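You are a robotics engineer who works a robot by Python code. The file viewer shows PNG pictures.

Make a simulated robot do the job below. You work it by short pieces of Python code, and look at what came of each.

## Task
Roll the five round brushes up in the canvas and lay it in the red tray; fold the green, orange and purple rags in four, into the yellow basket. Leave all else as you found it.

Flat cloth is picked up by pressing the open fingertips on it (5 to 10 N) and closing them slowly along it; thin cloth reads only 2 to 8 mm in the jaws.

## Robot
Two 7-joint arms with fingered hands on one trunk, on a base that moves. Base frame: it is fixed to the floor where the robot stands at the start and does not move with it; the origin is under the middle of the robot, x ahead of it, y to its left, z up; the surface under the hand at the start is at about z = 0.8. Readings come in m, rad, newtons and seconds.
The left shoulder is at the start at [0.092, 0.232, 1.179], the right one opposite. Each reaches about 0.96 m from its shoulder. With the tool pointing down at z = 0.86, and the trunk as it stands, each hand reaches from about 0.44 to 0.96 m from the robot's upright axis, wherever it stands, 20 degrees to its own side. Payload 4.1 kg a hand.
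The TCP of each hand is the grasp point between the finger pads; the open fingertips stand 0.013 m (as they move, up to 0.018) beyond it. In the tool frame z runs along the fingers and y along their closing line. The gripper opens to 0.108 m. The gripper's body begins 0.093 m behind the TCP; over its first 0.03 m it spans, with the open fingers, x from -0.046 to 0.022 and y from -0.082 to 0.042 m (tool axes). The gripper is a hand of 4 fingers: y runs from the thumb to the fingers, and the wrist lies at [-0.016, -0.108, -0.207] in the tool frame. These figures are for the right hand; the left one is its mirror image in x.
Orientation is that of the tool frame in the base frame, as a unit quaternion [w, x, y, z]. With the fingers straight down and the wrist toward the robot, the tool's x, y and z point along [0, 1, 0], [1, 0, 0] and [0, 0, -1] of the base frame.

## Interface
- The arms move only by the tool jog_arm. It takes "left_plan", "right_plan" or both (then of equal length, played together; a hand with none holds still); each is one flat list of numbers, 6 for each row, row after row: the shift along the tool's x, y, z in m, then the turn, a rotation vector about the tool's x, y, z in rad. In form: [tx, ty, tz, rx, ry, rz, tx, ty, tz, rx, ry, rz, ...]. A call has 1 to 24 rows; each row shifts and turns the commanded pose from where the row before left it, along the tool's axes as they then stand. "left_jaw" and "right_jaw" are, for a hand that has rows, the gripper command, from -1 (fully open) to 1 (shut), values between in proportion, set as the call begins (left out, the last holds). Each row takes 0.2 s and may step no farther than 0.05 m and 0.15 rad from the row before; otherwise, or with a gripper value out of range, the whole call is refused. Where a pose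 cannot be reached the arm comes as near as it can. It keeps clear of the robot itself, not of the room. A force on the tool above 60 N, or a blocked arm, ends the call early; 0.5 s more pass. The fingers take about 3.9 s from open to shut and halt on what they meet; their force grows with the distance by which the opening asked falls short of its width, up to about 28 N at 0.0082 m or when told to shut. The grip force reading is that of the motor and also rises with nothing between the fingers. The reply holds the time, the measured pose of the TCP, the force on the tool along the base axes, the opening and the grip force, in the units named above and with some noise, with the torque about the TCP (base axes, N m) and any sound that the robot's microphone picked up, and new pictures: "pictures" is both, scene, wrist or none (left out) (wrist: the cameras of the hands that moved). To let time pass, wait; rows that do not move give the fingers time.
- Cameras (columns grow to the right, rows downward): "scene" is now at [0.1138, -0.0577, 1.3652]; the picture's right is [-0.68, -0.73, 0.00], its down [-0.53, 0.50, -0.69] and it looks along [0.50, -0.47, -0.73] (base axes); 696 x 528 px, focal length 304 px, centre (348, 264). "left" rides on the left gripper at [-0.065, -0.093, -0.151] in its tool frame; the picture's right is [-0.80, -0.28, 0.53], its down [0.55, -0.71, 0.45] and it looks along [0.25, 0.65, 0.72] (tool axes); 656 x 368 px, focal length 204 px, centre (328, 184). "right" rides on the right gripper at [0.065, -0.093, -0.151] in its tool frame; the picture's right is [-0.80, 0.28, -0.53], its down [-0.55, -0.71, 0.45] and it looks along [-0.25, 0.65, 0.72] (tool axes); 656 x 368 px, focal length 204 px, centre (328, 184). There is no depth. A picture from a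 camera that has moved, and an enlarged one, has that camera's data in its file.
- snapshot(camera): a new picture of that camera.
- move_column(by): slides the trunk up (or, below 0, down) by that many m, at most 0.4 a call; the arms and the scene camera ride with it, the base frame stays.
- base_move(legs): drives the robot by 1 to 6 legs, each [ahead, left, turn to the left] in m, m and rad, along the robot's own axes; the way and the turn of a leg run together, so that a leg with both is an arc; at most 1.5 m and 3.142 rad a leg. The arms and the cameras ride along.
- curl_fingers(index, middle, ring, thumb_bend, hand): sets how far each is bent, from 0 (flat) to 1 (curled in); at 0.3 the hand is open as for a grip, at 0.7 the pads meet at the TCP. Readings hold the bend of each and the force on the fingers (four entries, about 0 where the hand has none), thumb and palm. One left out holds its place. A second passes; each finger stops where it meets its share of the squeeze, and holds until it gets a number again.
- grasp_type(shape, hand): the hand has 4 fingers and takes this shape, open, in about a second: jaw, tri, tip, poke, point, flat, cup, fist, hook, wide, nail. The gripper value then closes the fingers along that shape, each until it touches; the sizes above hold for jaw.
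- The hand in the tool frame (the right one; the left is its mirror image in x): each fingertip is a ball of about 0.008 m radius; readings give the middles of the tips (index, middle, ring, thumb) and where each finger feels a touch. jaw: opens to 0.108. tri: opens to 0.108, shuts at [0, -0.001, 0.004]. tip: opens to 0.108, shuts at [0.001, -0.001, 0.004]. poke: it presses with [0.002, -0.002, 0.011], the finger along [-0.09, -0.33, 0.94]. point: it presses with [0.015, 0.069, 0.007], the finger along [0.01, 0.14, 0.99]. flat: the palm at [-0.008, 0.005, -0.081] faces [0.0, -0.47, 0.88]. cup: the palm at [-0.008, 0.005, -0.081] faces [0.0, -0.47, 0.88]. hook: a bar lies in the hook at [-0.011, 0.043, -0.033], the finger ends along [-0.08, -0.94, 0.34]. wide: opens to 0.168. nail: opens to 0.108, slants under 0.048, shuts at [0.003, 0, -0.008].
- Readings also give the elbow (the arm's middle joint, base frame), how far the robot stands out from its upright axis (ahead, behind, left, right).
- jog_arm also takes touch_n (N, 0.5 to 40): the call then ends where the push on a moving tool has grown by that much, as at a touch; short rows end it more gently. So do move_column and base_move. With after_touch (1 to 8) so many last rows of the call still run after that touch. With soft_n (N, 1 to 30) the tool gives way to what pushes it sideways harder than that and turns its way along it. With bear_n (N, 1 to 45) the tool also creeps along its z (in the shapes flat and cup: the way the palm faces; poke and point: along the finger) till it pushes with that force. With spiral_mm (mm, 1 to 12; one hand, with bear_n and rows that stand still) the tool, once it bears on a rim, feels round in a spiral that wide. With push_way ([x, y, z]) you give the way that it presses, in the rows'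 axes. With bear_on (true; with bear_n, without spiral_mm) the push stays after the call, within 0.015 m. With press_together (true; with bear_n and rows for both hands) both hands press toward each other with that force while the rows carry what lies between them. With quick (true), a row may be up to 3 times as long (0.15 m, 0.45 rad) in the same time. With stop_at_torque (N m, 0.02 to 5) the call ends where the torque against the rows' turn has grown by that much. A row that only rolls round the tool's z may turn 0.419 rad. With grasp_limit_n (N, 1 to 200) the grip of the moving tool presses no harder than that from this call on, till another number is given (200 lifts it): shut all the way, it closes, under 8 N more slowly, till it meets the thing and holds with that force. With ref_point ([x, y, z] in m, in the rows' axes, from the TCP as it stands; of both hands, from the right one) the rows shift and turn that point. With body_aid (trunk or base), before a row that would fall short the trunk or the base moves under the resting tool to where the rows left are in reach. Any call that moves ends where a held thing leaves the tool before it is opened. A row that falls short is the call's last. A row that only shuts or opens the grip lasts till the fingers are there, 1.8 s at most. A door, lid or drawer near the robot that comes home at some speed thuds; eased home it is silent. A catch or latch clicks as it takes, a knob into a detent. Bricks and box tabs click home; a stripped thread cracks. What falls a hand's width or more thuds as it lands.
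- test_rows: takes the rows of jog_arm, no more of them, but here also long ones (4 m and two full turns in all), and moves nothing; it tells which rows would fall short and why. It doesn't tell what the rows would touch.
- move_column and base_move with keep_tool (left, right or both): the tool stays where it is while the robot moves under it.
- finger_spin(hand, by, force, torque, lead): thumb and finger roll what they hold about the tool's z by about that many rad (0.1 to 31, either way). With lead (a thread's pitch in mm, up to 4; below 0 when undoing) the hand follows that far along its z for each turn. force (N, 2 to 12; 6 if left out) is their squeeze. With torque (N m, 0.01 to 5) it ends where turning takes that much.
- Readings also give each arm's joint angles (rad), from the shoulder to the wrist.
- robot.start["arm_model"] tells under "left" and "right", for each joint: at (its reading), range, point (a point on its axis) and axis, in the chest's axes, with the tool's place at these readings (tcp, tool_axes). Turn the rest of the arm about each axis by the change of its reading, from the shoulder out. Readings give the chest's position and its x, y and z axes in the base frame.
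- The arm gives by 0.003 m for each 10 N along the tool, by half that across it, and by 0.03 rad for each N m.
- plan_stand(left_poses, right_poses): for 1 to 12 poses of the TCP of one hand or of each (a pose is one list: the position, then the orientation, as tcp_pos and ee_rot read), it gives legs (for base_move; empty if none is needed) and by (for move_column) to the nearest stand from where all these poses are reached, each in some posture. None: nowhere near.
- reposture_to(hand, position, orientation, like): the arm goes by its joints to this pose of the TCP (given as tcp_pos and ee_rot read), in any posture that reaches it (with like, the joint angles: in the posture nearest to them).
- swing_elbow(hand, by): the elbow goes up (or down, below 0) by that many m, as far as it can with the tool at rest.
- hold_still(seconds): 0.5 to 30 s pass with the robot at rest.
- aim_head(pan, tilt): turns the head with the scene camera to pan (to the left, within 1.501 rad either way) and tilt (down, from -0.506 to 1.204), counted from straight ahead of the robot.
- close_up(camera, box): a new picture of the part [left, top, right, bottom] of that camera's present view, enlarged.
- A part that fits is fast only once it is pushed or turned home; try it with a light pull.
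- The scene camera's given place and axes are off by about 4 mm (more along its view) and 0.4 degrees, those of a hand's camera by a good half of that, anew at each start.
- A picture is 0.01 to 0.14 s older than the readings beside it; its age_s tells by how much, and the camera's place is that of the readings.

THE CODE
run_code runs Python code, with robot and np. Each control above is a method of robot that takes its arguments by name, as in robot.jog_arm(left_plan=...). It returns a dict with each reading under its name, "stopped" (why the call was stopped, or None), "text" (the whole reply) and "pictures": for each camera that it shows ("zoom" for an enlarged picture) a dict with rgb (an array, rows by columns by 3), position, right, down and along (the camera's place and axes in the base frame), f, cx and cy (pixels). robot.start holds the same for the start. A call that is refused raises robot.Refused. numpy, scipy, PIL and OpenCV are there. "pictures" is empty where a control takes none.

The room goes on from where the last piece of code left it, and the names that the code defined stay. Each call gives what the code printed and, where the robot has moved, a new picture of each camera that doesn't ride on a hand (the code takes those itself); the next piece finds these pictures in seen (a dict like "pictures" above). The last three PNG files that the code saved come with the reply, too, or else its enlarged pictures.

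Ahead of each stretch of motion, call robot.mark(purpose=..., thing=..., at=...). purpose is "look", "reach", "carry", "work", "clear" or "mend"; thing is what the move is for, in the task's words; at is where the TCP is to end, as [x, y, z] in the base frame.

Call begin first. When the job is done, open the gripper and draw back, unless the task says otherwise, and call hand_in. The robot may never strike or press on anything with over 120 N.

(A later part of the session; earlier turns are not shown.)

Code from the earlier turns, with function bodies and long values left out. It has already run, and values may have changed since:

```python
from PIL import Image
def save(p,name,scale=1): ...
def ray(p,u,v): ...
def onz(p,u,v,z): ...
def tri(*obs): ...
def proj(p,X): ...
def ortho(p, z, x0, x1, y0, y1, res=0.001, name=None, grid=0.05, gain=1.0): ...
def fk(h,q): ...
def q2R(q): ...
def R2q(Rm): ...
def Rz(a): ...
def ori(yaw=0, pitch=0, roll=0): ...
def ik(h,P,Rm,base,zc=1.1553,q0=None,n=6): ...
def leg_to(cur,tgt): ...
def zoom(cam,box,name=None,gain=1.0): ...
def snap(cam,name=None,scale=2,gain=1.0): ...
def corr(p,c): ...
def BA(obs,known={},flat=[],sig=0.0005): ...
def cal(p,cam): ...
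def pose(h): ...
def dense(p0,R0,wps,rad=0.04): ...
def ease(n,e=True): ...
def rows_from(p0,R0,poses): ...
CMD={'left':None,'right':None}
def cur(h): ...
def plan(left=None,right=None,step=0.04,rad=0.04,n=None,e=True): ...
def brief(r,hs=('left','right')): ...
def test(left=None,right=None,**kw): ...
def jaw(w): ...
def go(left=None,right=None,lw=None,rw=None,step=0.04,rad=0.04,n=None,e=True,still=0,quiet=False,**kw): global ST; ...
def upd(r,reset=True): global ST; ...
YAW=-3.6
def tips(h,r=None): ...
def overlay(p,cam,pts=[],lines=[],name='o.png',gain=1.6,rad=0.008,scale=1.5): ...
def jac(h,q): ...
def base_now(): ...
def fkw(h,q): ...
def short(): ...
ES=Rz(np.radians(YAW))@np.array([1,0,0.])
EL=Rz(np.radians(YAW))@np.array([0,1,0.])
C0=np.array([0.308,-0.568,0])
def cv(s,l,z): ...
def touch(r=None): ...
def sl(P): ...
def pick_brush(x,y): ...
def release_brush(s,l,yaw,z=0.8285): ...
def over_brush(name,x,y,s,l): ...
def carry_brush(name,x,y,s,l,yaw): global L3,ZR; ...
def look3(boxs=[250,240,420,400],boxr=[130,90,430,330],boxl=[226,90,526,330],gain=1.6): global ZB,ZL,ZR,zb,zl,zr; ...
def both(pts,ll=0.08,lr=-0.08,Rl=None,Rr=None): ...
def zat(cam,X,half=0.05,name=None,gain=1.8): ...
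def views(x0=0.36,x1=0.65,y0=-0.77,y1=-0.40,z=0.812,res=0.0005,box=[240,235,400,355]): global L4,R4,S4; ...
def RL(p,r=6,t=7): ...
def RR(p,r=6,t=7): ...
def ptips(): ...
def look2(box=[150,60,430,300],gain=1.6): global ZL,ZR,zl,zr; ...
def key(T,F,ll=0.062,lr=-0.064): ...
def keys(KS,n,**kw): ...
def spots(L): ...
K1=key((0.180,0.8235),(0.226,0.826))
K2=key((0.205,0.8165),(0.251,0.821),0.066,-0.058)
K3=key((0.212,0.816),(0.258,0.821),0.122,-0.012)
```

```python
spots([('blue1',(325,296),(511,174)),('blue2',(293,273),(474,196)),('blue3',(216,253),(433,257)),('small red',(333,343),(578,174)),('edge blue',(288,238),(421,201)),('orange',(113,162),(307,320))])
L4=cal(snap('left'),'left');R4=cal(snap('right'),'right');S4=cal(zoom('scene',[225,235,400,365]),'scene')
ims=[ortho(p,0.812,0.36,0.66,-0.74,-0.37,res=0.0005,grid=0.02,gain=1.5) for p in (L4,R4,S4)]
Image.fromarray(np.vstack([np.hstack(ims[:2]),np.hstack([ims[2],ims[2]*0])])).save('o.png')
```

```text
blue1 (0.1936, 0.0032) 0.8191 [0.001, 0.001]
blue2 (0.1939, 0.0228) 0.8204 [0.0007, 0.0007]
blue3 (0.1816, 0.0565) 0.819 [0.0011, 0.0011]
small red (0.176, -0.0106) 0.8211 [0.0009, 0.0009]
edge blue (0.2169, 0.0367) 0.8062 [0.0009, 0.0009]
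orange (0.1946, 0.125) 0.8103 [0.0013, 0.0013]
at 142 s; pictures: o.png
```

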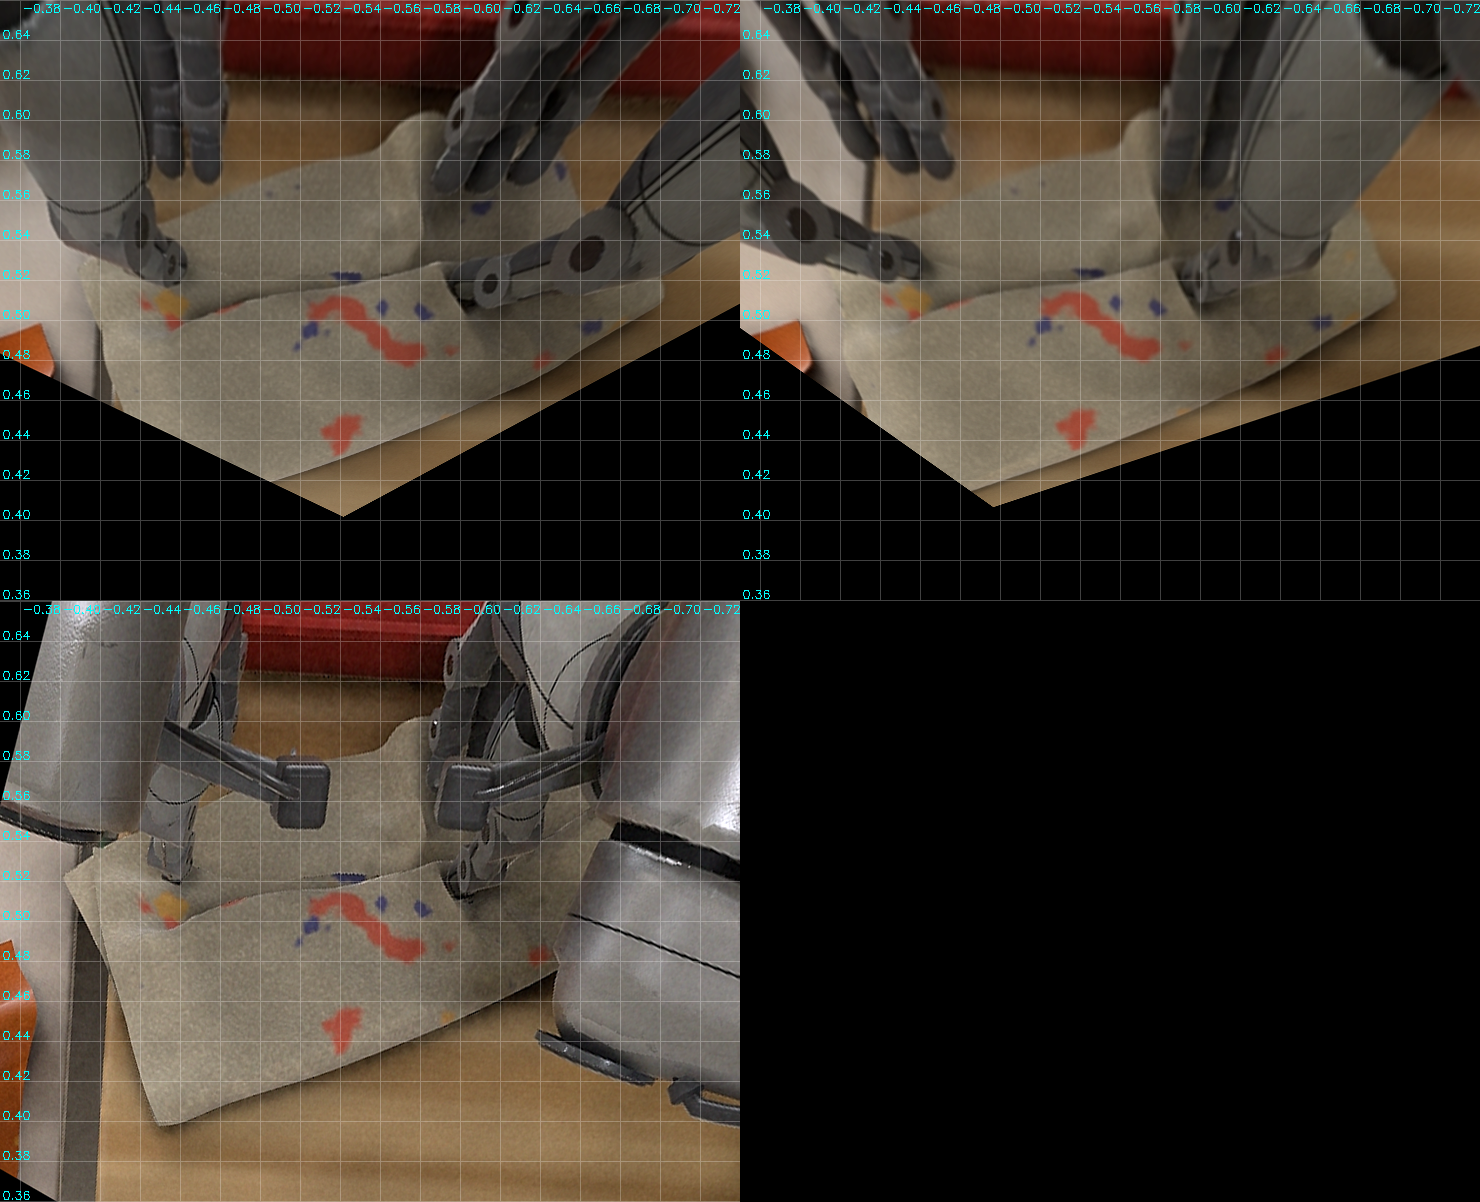

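```python
robot.mark(purpose='mend',thing='canvas with the brushes',at=list(cv(0.21,-0.07,0.823)))
K2=key((0.205,0.8165),(0.251,0.821),0.066,-0.058);K3=key((0.195,0.8175),(0.241,0.822),0.062,-0.072)
pl,Rl=pose('left')
go(left=[pl+[0,0,0.014],K2[0][0]+[0,0,0.016],K3[0][0]+[0,0,0.016]],right=[K2[1],K3[1]],n=10,rad=0.008);touch();ptips()
def views3(x0=0.34,x1=0.64,y0=-0.76,y1=-0.39,z=0.812,box=[225,235,400,365]):
    global L4,R4,S4
    L4=cal(snap('left'),'left');R4=cal(snap('right'),'right');S4=cal(zoom('scene',box),'scene')
    ims=[ortho(p,z,x0,x1,y0,y1,res=0.0007,grid=0.02,gain=1.5) for p in (L4,R4,S4)]
    Image.fromarray(np.hstack(ims)).save('o.png')
look2();views3()
```

```text
left p [0.5285, -0.5202, 0.8388] F [1.1, 1.1, 0.0] w 0.0284 g 0.0 ff [0.0, 0.0, 0.1, 0.0, 0.1, 0.1] q [ 1.37  0.55 -1.6   1.56 -2.53  1.1  -1.38] el [0.409, -0.171, 1.2]
right p [0.5203, -0.6549, 0.8234] F [0.3, 0.8, -0.7] w 0.0305 g 0.0 ff [0.0, 0.1, 0.0, 0.0, 0.0, 0.1] q [ 0.94  0.82 -1.39  1.7   0.4  -0.73  1.26] el [0.12, -0.89, 1.101]
  > left joints allow a turn about the tool's z of: [2.443, -2.443]
  > right joints allow a turn about the tool's z of: [0.698, -2.094]
left [(0.2384, 0.0498, 0.8375), (0.2412, 0.0682, 0.8373), (0.2434, 0.0853, 0.839), (0.1953, 0.0653, 0.8324)]
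right [(0.2391, -0.062, 0.8232), (0.2419, -0.0798, 0.8212), (0.2438, -0.0975, 0.8239), (0.1949, -0.0766, 0.8173)]
at 145 s; pictures: scene, zr.png, zl.png, o.png
```

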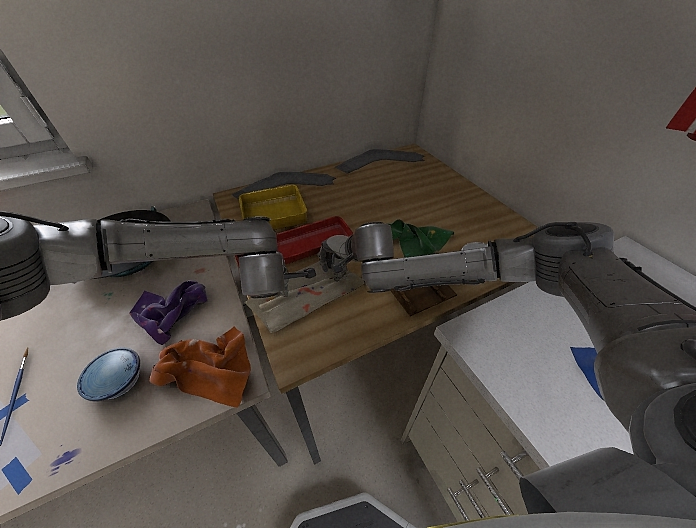

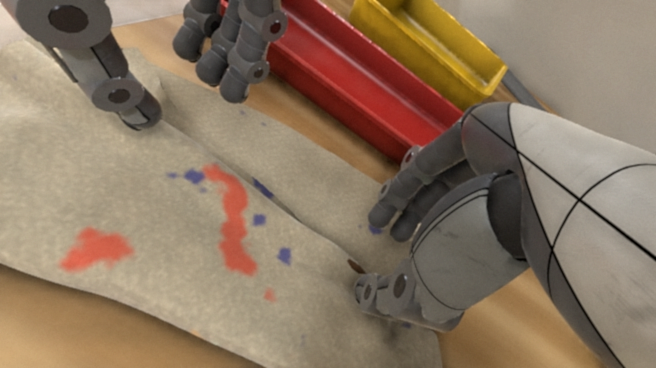

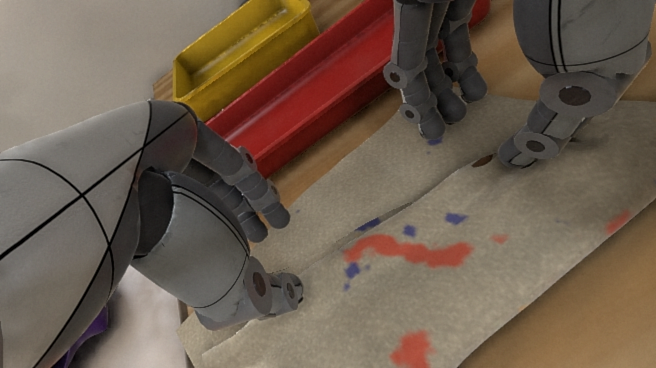

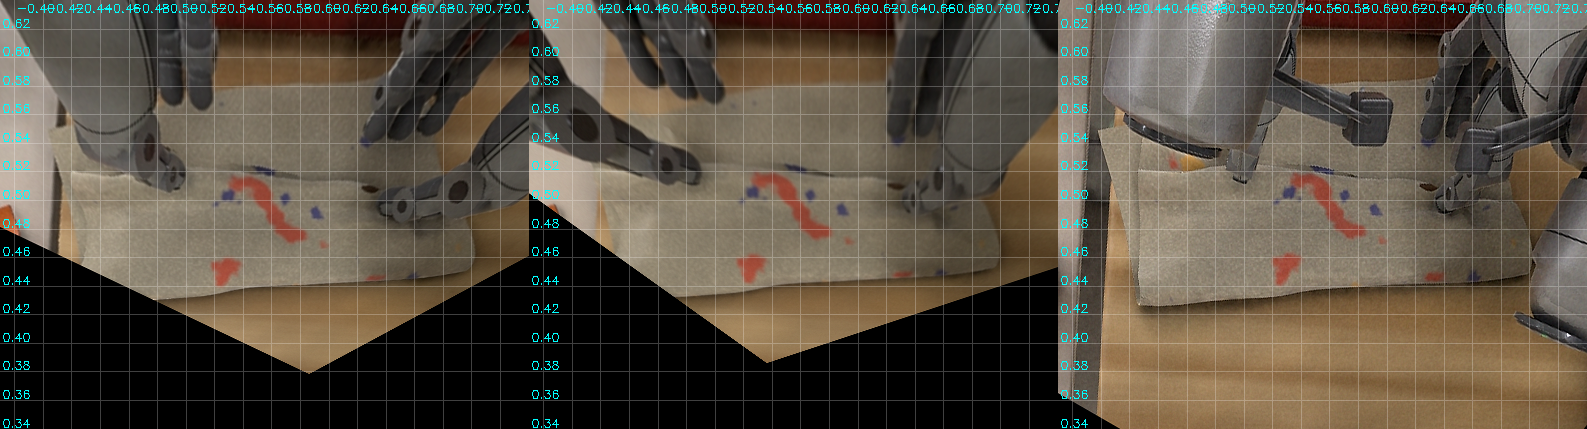

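```python
spots([('blue1',(285,256),(455,218)),('blue2',(259,219),(410,231)),('blue3',(194,176),(352,271)),('small red',(270,295),(499,239)),('edge blue',(263,188),(370,224)),('bristle',(356,265),(482,161)),('base blue',(375,229),(435,141))])
zr=zat('right',[0.51,-0.52,0.812],0.09,'zr.png',1.9);zl=zat('left',[0.51,-0.60,0.812],0.08,'zl.png',1.9);zb=zat('scene',[0.49,-0.56,0.812],0.18,'zs.png',1.9)
```

```text
blue1 (0.1825, -0.0295) 0.8192 [0.0007, 0.0007]
blue2 (0.19, -0.0076) 0.8211 [0.001, 0.001]
blue3 (0.1904, 0.031) 0.8195 [0.0009, 0.0009]
small red (0.1619, -0.0351) 0.8197 [0.001, 0.001]
edge blue (0.2141, 0.0052) 0.8117 [0.0008, 0.0008]
bristle (0.2004, -0.0632) 0.8212 [0.0008, 0.0008]
base blue (0.2417, -0.0655) 0.808 [0.0007, 0.0007]
at 145 s; pictures: zr.png, zl.png, zs.png
```

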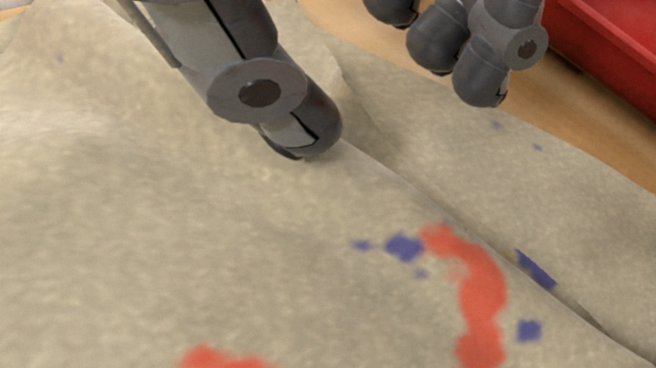

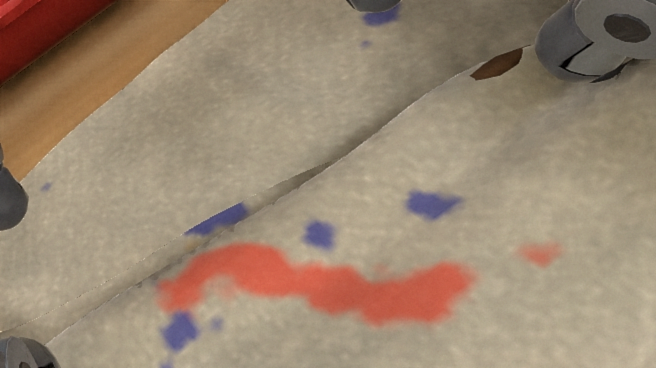

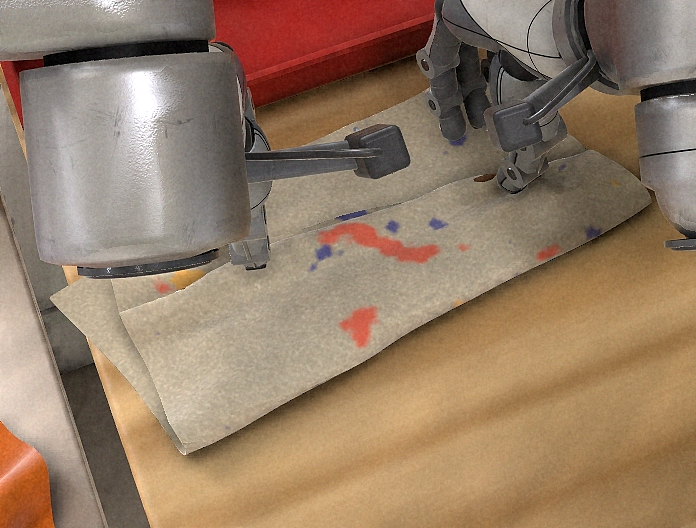

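```python
def setframe(c,yaw):
    global C0,YAW,ES,EL
    C0=np.array([c[0],c[1],0.]);YAW=yaw;ES=Rz(np.radians(yaw))@np.array([1,0,0.]);EL=Rz(np.radians(yaw))@np.array([0,1,0.])
setframe((0.31,-0.59),9)
print([sl(np.array(p+(0,))) for p in [(0.512,-0.495),(0.372,-0.515),(0.5,-0.622),(0.395,-0.642),(0.426,-0.425),(0.449,-0.705),(0.548,-0.398),(0.585,-0.635)]])
def tipR(h,which,w,Rm):
    # offset of a tip centre from the TCP in the base frame
    sx=1 if h=='right' else -1
    o={'T':[-0.004*sx*w/0.07,-(w/2+0.008),0.003],'F':[-0.0095*sx,w/2+0.008,0.004],'I':[0.009*sx,w/2+0.008,0.004]}[which]
    return Rm@np.array(o)
def at_tip(h,which,w,X,Rm): return (np.array(X)-tipR(h,which,w,Rm),Rm)
robot.mark(purpose='mend',thing='canvas with the brushes',at=list(cv(0.12,-0.06,0.828)))
W=0.07
Rl_,Rr_=RL(4),RR(4)
CMD['left']=CMD['right']=None
go(left=[pose('left')[0]+[0,0,0.004],at_tip('left','T',W,cv(0.213,0.064,0.838),Rl_)],right=[pose('right')[0]+[0,0,0.018],at_tip('right','T',W,cv(0.184,-0.064,0.838),Rr_)],lw=W,rw=W,n=8,rad=0.008,quiet=True);ptips()
go(left=[at_tip('left','T',W,cv(0.211,0.064,0.8265),Rl_),at_tip('left','T',W,cv(0.19,0.064,0.8235),Rl_),at_tip('left','T',W,cv(0.14,0.064,0.8228),Rl_)],
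   right=[at_tip('right','T',W,cv(0.182,-0.064,0.8255),Rr_),at_tip('right','T',W,cv(0.167,-0.064,0.8225),Rr_),at_tip('right','T',W,cv(0.128,-0.064,0.822),Rr_)],n=12,rad=0.005);touch();ptips()
look2();zb=zat('scene',[0.46,-0.56,0.812],0.18,'zs.png',1.9)
```

```text
[(0.2144, 0.0622), (0.073, 0.0644), (0.1827, -0.0613), (0.0758, -0.0647), (0.1404, 0.1448), (0.1193, -0.1353), (0.2651, 0.1524), (0.2646, -0.0875)]
left [(0.2958, 0.0413, 0.8434), (0.2999, 0.059, 0.8428), (0.3019, 0.0771, 0.8439), (0.2136, 0.065, 0.8374)]
right [(0.2674, -0.0412, 0.8454), (0.2687, -0.0591, 0.8445), (0.2725, -0.0776, 0.8447), (0.1841, -0.0657, 0.8389)]
left p [0.4809, -0.5077, 0.8289] F [1.0, -0.2, -1.0] w 0.0726 g 0.0 ff [0.0, 0.1, 0.0, 0.0, 0.1, 0.0] q [ 1.35  0.51 -1.59  1.64 -2.5   1.34 -1.16] el [0.406, -0.184, 1.186]
right p [0.4866, -0.6181, 0.8289] F [0.4, 0.6, 0.0] w 0.0685 g 0.0 ff [0.1, 0.0, 0.0, 0.1, 0.0, 0.0] q [ 1.    0.85 -1.46  1.8   0.55 -0.66  1.09] el [0.125, -0.897, 1.123]
  > left joints allow a turn about the tool's z of: [2.793, -0.698]
  > right joints allow a turn about the tool's z of: [0.524, -0.524]
left [(0.2221, 0.0408, 0.8284), (0.2262, 0.0585, 0.8278), (0.2282, 0.0766, 0.8289), (0.1399, 0.0644, 0.8222)]
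right [(0.2114, -0.0415, 0.8289), (0.2127, -0.0594, 0.828), (0.2164, -0.0779, 0.8282), (0.128, -0.0659, 0.8224)]
at 150 s; pictures: scene, zr.png, zl.png, zs.png
```

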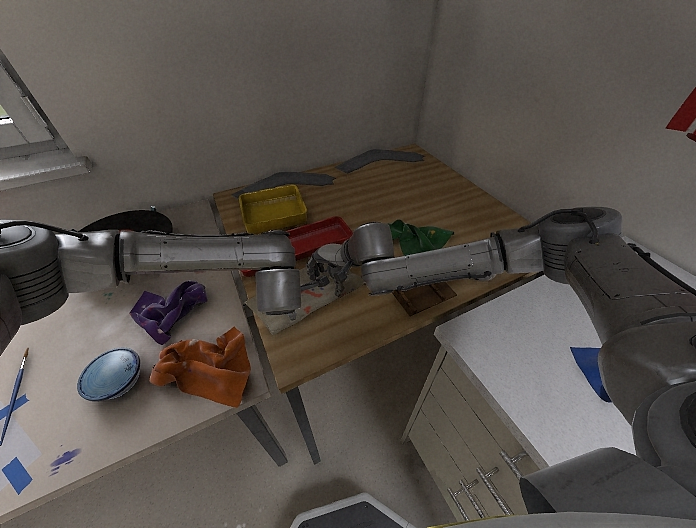

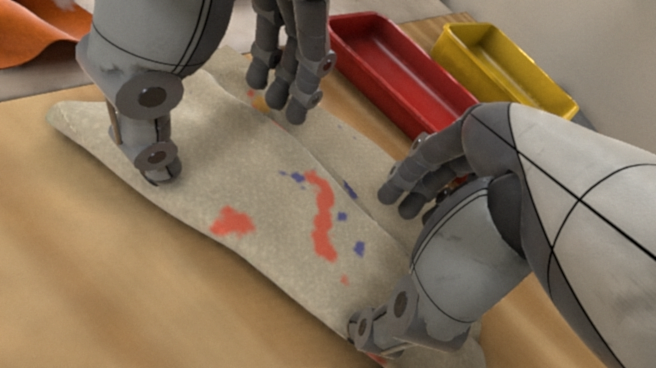

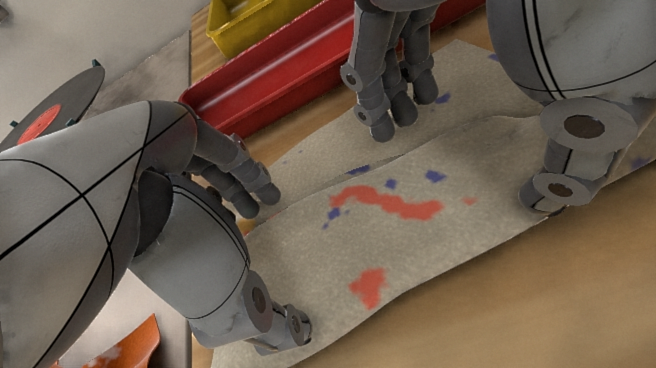

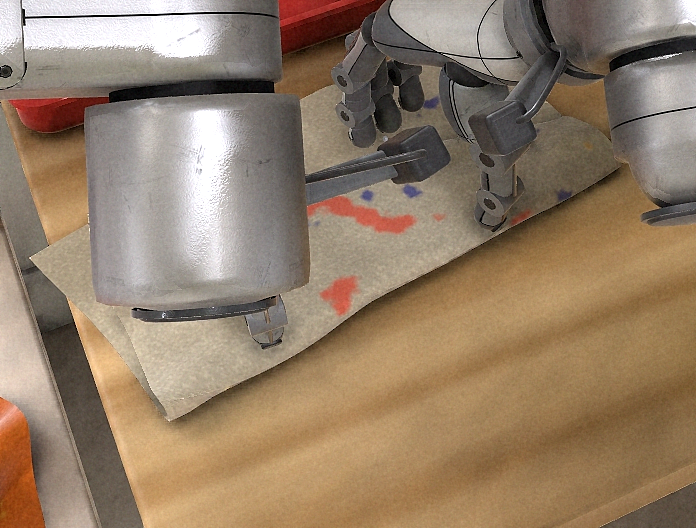

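```python
robot.mark(purpose='work',thing='gather the brushes in the canvas',at=list(cv(0.115,-0.062,0.818)))
W=0.10;Rl_,Rr_=RL(2),RR(2)
go(left=[at_tip('left','F',W,cv(0.238,0.06,0.834),Rl_),at_tip('left','F',W,cv(0.238,0.06,0.8135),Rl_)],right=[at_tip('right','F',W,cv(0.213,-0.062,0.834),Rr_),at_tip('right','F',W,cv(0.213,-0.062,0.8135),Rr_)],lw=W,rw=W,n=9,rad=0.006,quiet=True);ptips()
W=0.046
go(left=[at_tip('left','F',W,cv(0.150,0.06,0.8135),Rl_)],right=[at_tip('right','F',W,cv(0.146,-0.062,0.8135),Rr_)],lw=W,rw=W,n=14,e=False,grasp_limit_n=8);touch();ptips()
look2();zb=zat('scene',[0.44,-0.57,0.812],0.18,'zs.png',1.9)
```

```text
left [(0.2343, 0.0425, 0.8142), (0.2367, 0.0607, 0.8129), (0.2403, 0.0778, 0.8138), (0.1239, 0.0706, 0.811)]
right [(0.2105, -0.0441, 0.8159), (0.2134, -0.0631, 0.8134), (0.2146, -0.0809, 0.8151), (0.0977, -0.0733, 0.8119)]
left p [0.4184, -0.5183, 0.8179] F [2.1, -0.1, 3.1] w 0.043 g 0.8 ff [0.4, 0.1, 0.0, 0.0, 0.1, 0.0] q [ 1.32  0.45 -1.6   1.73 -2.52  1.44 -1.05] el [0.401, -0.203, 1.17]
right p [0.431, -0.6279, 0.8191] F [1.6, 0.4, 2.4] w 0.0399 g 0.7 ff [0.5, 0.0, 0.1, 0.0, 0.1, 0.0] q [ 0.93  0.93 -1.47  1.94  0.48 -0.7   1.13] el [0.091, -0.919, 1.121]
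  > left joints allow a turn about the tool's z of: [2.967, -0.698]
  > right joints allow a turn about the tool's z of: [0.524, -4.363]
  T left_touch: [[-0.0088, 0.0232, 0.0093], -, -, -]
  T right_touch: [[0.0092, 0.0244, 0.0094], -, -, -]
left [(0.1442, 0.0404, 0.8159), (0.1479, 0.059, 0.814), (0.1507, 0.0772, 0.8164), (0.0884, 0.0599, 0.8145)]
right [(0.1406, -0.0432, 0.8166), (0.1426, -0.0627, 0.8151), (0.1386, -0.0805, 0.8155), (0.0864, -0.0614, 0.8149)]
at 156 s; pictures: scene, zr.png, zl.png, zs.png
```

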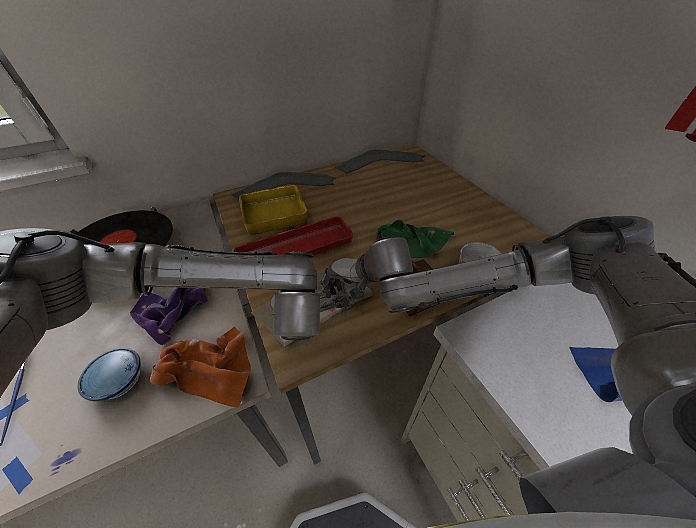

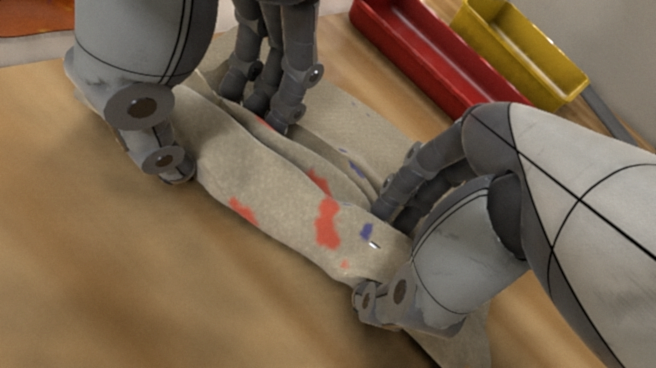

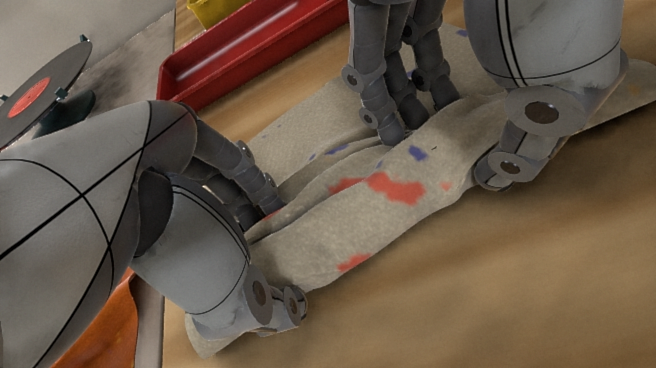

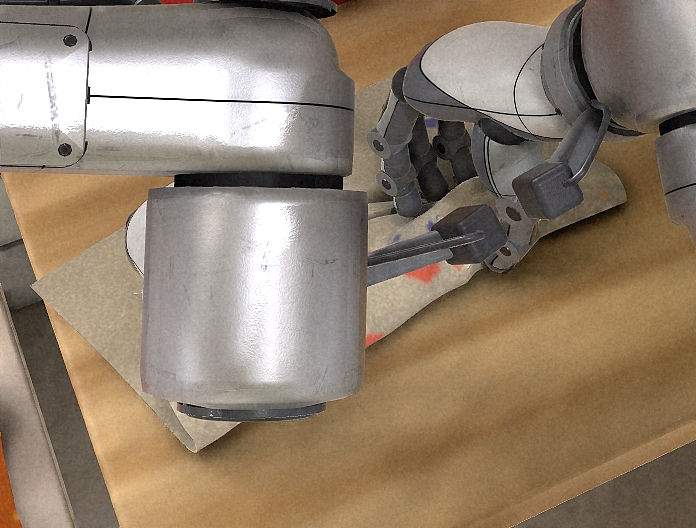

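```python
robot.mark(purpose='mend',thing='canvas with the brushes',at=list(cv(0.04,-0.06,0.826)))
W=0.06;Rl_,Rr_=RL(-5),RR(-5)
def Fpath(pts,W,Rl_,Rr_,ll=0.06,lr=-0.062,which='F',dr=0.0):
    return dict(left=[at_tip('left',which,W,cv(s,ll,z),Rl_) for s,z in pts],right=[at_tip('right',which,W,cv(s+dr,lr,z),Rr_) for s,z in pts])
go(**Fpath([(0.146,0.8205)],W,Rl_,Rr_,dr=-0.004),lw=W,rw=W,n=4,e=False,quiet=True);ptips()
go(**Fpath([(0.132,0.8225),(0.11,0.821),(0.085,0.8195)],W,Rl_,Rr_,dr=-0.003),n=11,rad=0.005);touch();ptips()
look2();zb=zat('scene',[0.42,-0.57,0.812],0.18,'zs.png',1.9)
```

```text
left [(0.1435, 0.0418, 0.8217), (0.1447, 0.0599, 0.8203), (0.1483, 0.0796, 0.8216), (0.0705, 0.0639, 0.8272)]
right [(0.1394, -0.0439, 0.8238), (0.1409, -0.0629, 0.8225), (0.1441, -0.0799, 0.8224), (0.0648, -0.0649, 0.8299)]
left p [0.3474, -0.528, 0.8266] F [1.1, -0.4, 0.5] w 0.0604 g 0.1 ff [0.1, 0.1, 0.1, 0.0, 0.0, 0.1] q [ 1.31  0.41 -1.55  1.83 -2.42  1.51 -0.99] el [0.397, -0.214, 1.161]
right p [0.3624, -0.6396, 0.8292] F [1.0, -0.4, 0.1] w 0.0605 g 0.1 ff [0.0, 0.0, 0.0, 0.1, 0.0, 0.1] q [ 0.95  1.05 -1.52  2.12  0.57 -0.79  1.15] el [0.067, -0.942, 1.151]
  > left joints allow a turn about the tool's z of: [3.316, -0.873]
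  > right joints allow a turn about the tool's z of: [0.524, -0.524]
left [(0.0835, 0.0413, 0.8199), (0.0838, 0.0599, 0.8178), (0.0872, 0.0792, 0.8207), (0.0093, 0.0635, 0.826)]
right [(0.0802, -0.0437, 0.8229), (0.0817, -0.0627, 0.8216), (0.0851, -0.0788, 0.8214), (0.0055, -0.0648, 0.829)]
at 161 s; pictures: scene, zr.png, zl.png, zs.png
```

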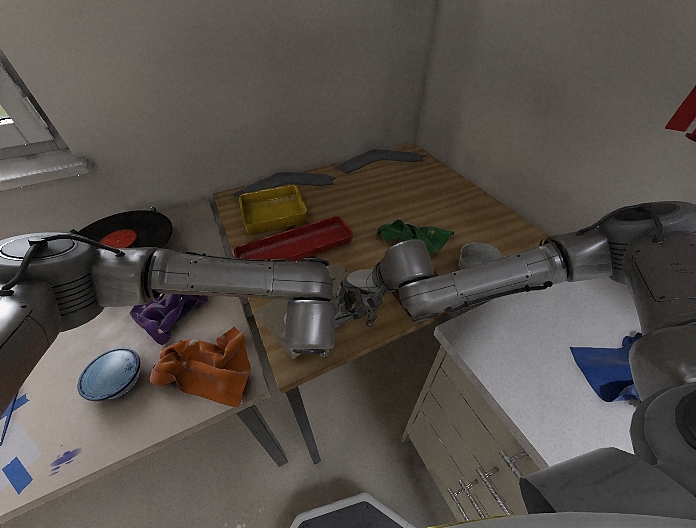

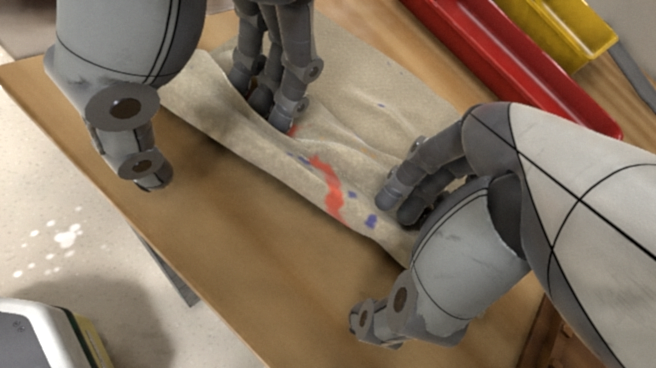

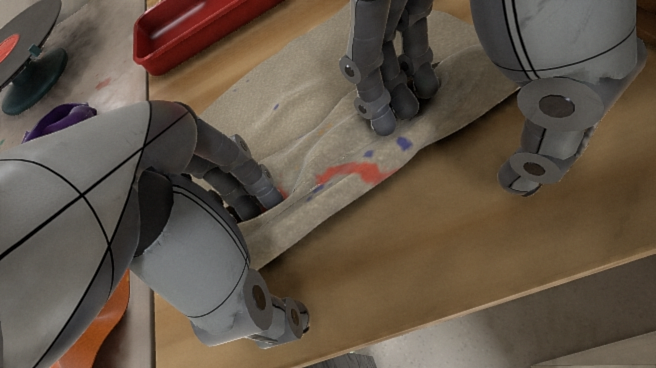

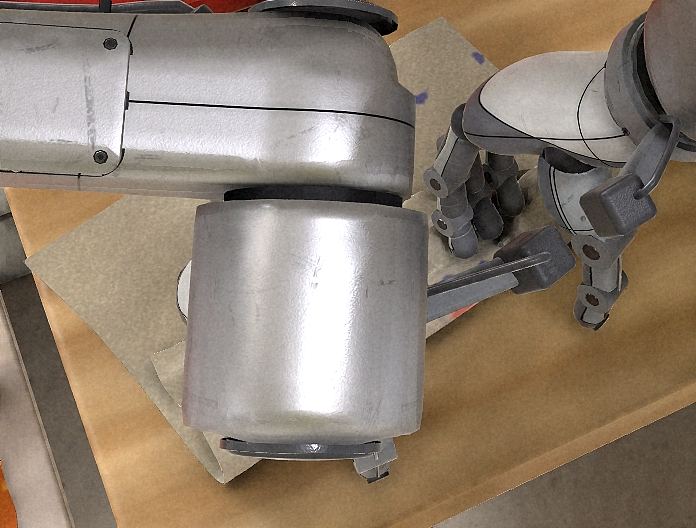

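```python
spots([('blue1',(371,221),(404,143)),('blue2',(353,194),(369,153)),('blue3',(304,160),(316,189)),('far',(381,105),(276,106))])
zr=zat('right',[0.41,-0.53,0.812],0.08,'zr.png',1.9);zl=zat('left',[0.42,-0.60,0.812],0.08,'zl.png',1.9)
views(0.30,0.60,-0.76,-0.39)
```

```text
blue1 (0.0543, -0.0411) 0.8329 [0.0005, 0.0005]
blue2 (0.0625, -0.0233) 0.8329 [0.0006, 0.0006]
blue3 (0.0685, 0.0139) 0.8238 [0.0004, 0.0004]
far (0.1619, -0.0007) 0.8156 [0.0002, 0.0002]
at 161 s; pictures: zr.png, zl.png, o.png
```

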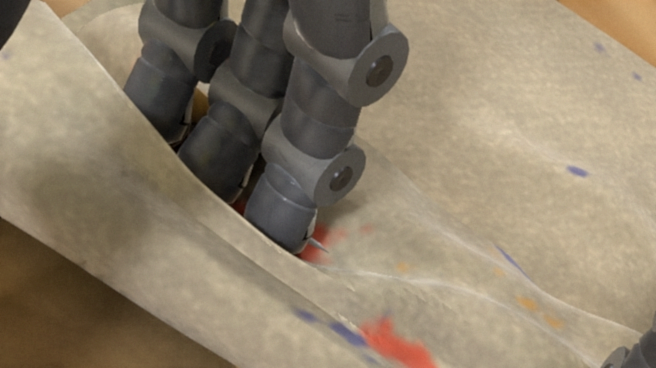

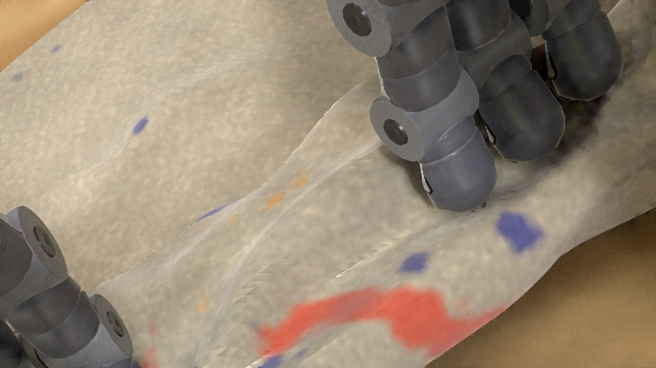

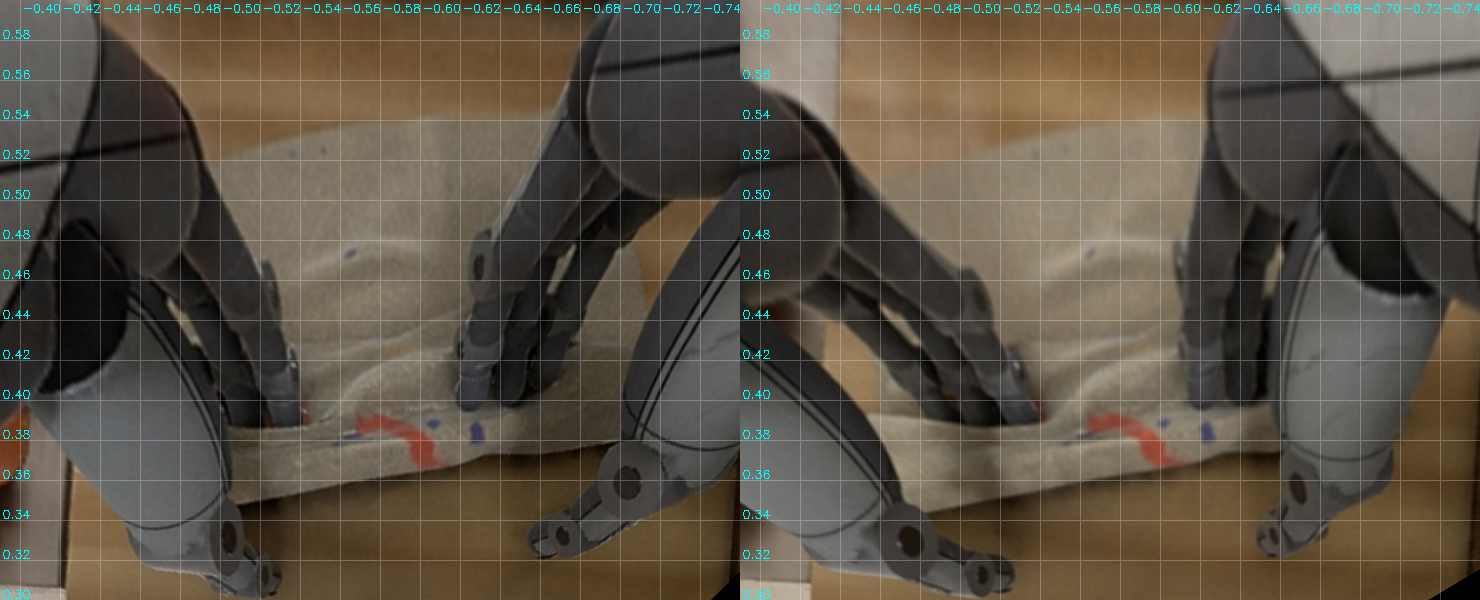

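```python
robot.mark(purpose='work',thing='tuck the canvas edge against the brushes',at=list(cv(0.058,-0.062,0.817)))
CMD['left']=CMD['right']=None
W=0.092;Rl_,Rr_=RL(1),RR(1)
go(**Fpath([(0.092,0.836),(0.137,0.836),(0.137,0.8125)],W,Rl_,Rr_),lw=W,rw=W,n=9,rad=0.008,quiet=True);ptips()
W=0.04
go(**Fpath([(0.086,0.8128)],W,Rl_,Rr_),lw=W,rw=W,n=10,e=False,still=1,grasp_limit_n=8);touch();ptips()
look2()
```

```text
left [(0.1347, 0.0409, 0.8143), (0.1374, 0.0597, 0.8124), (0.1397, 0.0774, 0.8141), (0.0306, 0.0694, 0.8121)]
right [(0.1327, -0.0445, 0.8142), (0.1357, -0.0619, 0.8132), (0.139, -0.0804, 0.8133), (0.0288, -0.0718, 0.812)]
left p [0.3577, -0.5275, 0.818] F [0.7, 0.4, 0.5] w 0.032 g 0.3 ff [0.0, 0.1, 0.3, 0.0, 0.1, 0.0] q [ 1.31  0.38 -1.6   1.82 -2.52  1.56 -0.96] el [0.394, -0.226, 1.157]
right p [0.3748, -0.638, 0.8174] F [1.5, 0.8, 0.2] w 0.0311 g 0.5 ff [0.4, 0.0, 0.1, 0.1, 0.1, 0.0] q [ 0.86  1.03 -1.48  2.08  0.38 -0.74  1.18] el [0.052, -0.94, 1.123]
  > left joints allow a turn about the tool's z of: [3.142, -0.873]
  > right joints allow a turn about the tool's z of: [0.524, -4.363]
  T left_touch: [-, -, [0.0271, 0.014, 0.0056], -]
  T right_touch: [[0.0104, 0.0147, 0.0082], -, -, -]
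left [(0.0783, 0.0431, 0.8156), (0.0796, 0.0612, 0.8128), (0.0778, 0.0778, 0.8156), (0.031, 0.0589, 0.8144)]
right [(0.0749, -0.0459, 0.8148), (0.0794, -0.0646, 0.8122), (0.0749, -0.0824, 0.8153), (0.0285, -0.0629, 0.8134)]
at 166 s; pictures: scene, zr.png, zl.png
```

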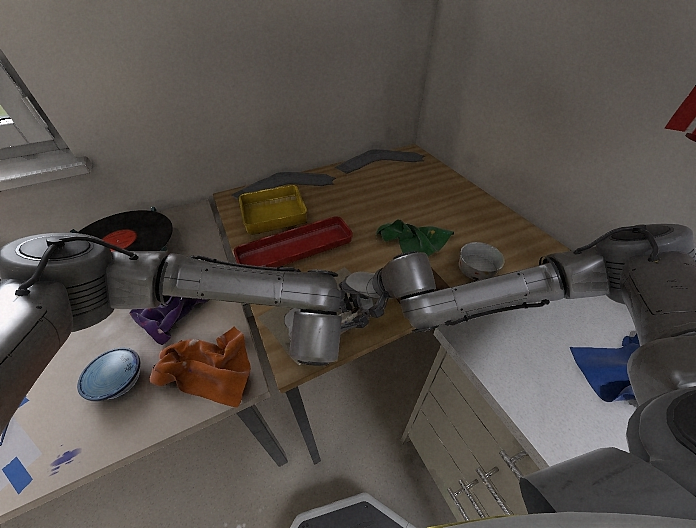

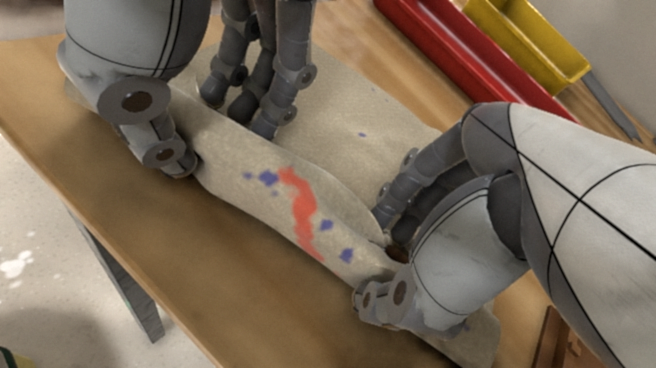

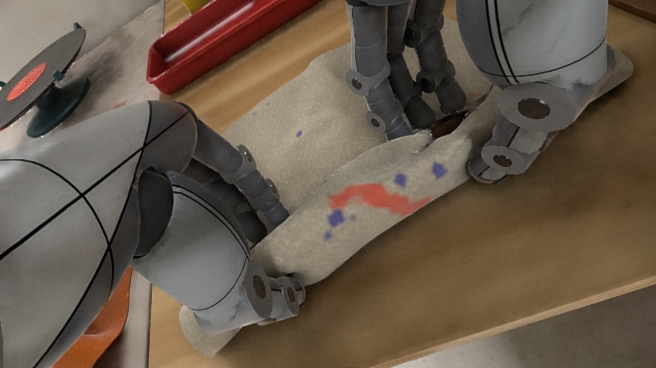

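```python
spots([('blue1',(346,256),(439,170)),('blue2',(327,225),(400,180)),('blue3',(268,178),(336,218)),('far',(362,134),(299,133)),('bristle',(398,254),(449,124))])
zl=zat('left',[0.385,-0.64,0.82],0.05,'zl.png',2.2);zr=zat('right',[0.385,-0.63,0.82],0.04,'zr.png',2.2)
views(0.30,0.60,-0.76,-0.39,z=0.805)
```

```text
blue1 (0.0301, -0.0377) 0.8366 [0.0003, 0.0003]
blue2 (0.0372, -0.0216) 0.8378 [0.0006, 0.0006]
blue3 (0.0389, 0.0143) 0.8396 [0.0005, 0.0005]
far (0.1355, -0.0033) 0.8127 [0.0002, 0.0002]
bristle (0.052, -0.0625) 0.8309 [0.0005, 0.0005]
at 166 s; pictures: zl.png, zr.png, o.png
```

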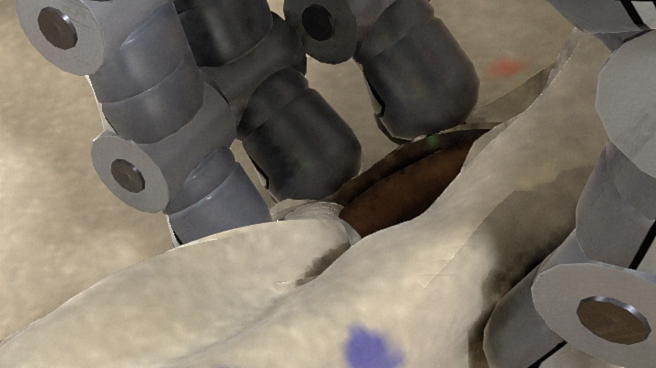

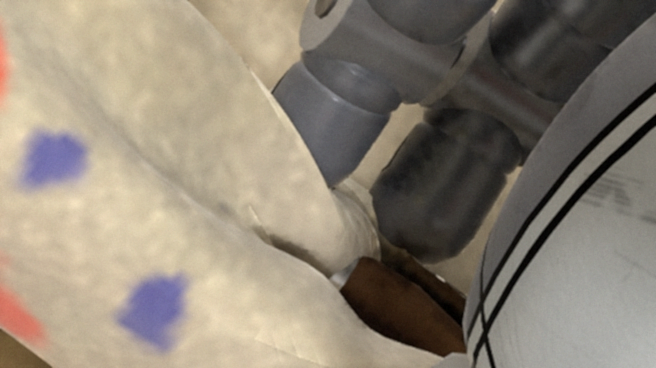

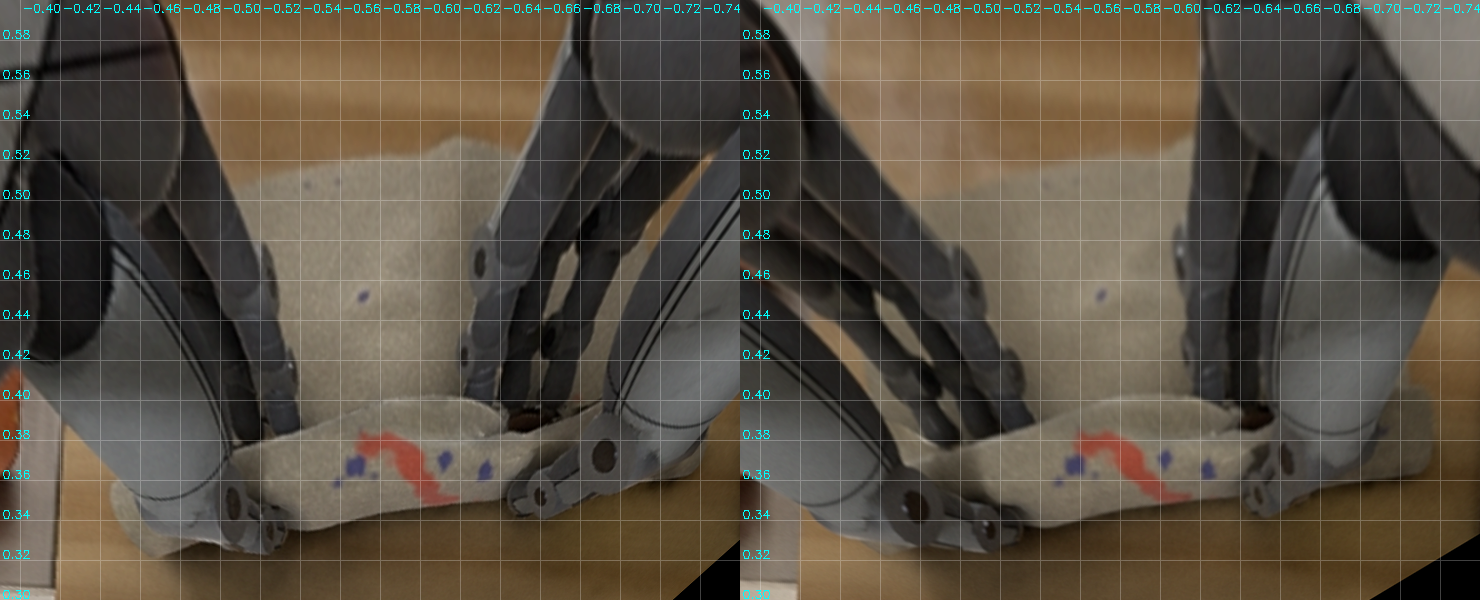

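```python
robot.mark(purpose='reach',thing='far edge of the canvas',at=list(cv(0.168,-0.05,0.815)))
W=0.048;Rl_,Rr_=RL(0,0,10),RR(0,0,10)
pl,pr=pose('left')[0],pose('right')[0]
go(left=[pl+[0,0,0.002]],right=[pr+[0,0,0.002]],lw=W,rw=W,n=3,quiet=True)
go(left=[pl+[0.003,0,0.045],(cv(0.165,0.088,0.868),Rl_),cv(0.168,0.088,0.845)],right=[pr+[0.003,0,0.045],(cv(0.165,-0.066,0.868),Rr_),cv(0.168,-0.066,0.845)],n=10,rad=0.02,quiet=True);ptips()
views(0.30,0.60,-0.76,-0.39,z=0.805)
zb=zat('scene',[0.40,-0.58,0.812],0.18,'zs.png',1.9);ZR=zoom('right',[100,60,430,368],'zr.png',1.6)
```

```text
left [(0.1966, 0.0732, 0.8423), (0.2007, 0.0915, 0.8416), (0.2039, 0.1082, 0.8469), (0.1358, 0.0953, 0.8436)]
right [(0.1963, -0.0525, 0.8411), (0.2008, -0.0705, 0.8398), (0.2031, -0.0871, 0.845), (0.1368, -0.075, 0.8414)]
at 170 s; pictures: scene, o.png, zs.png, zr.png
```

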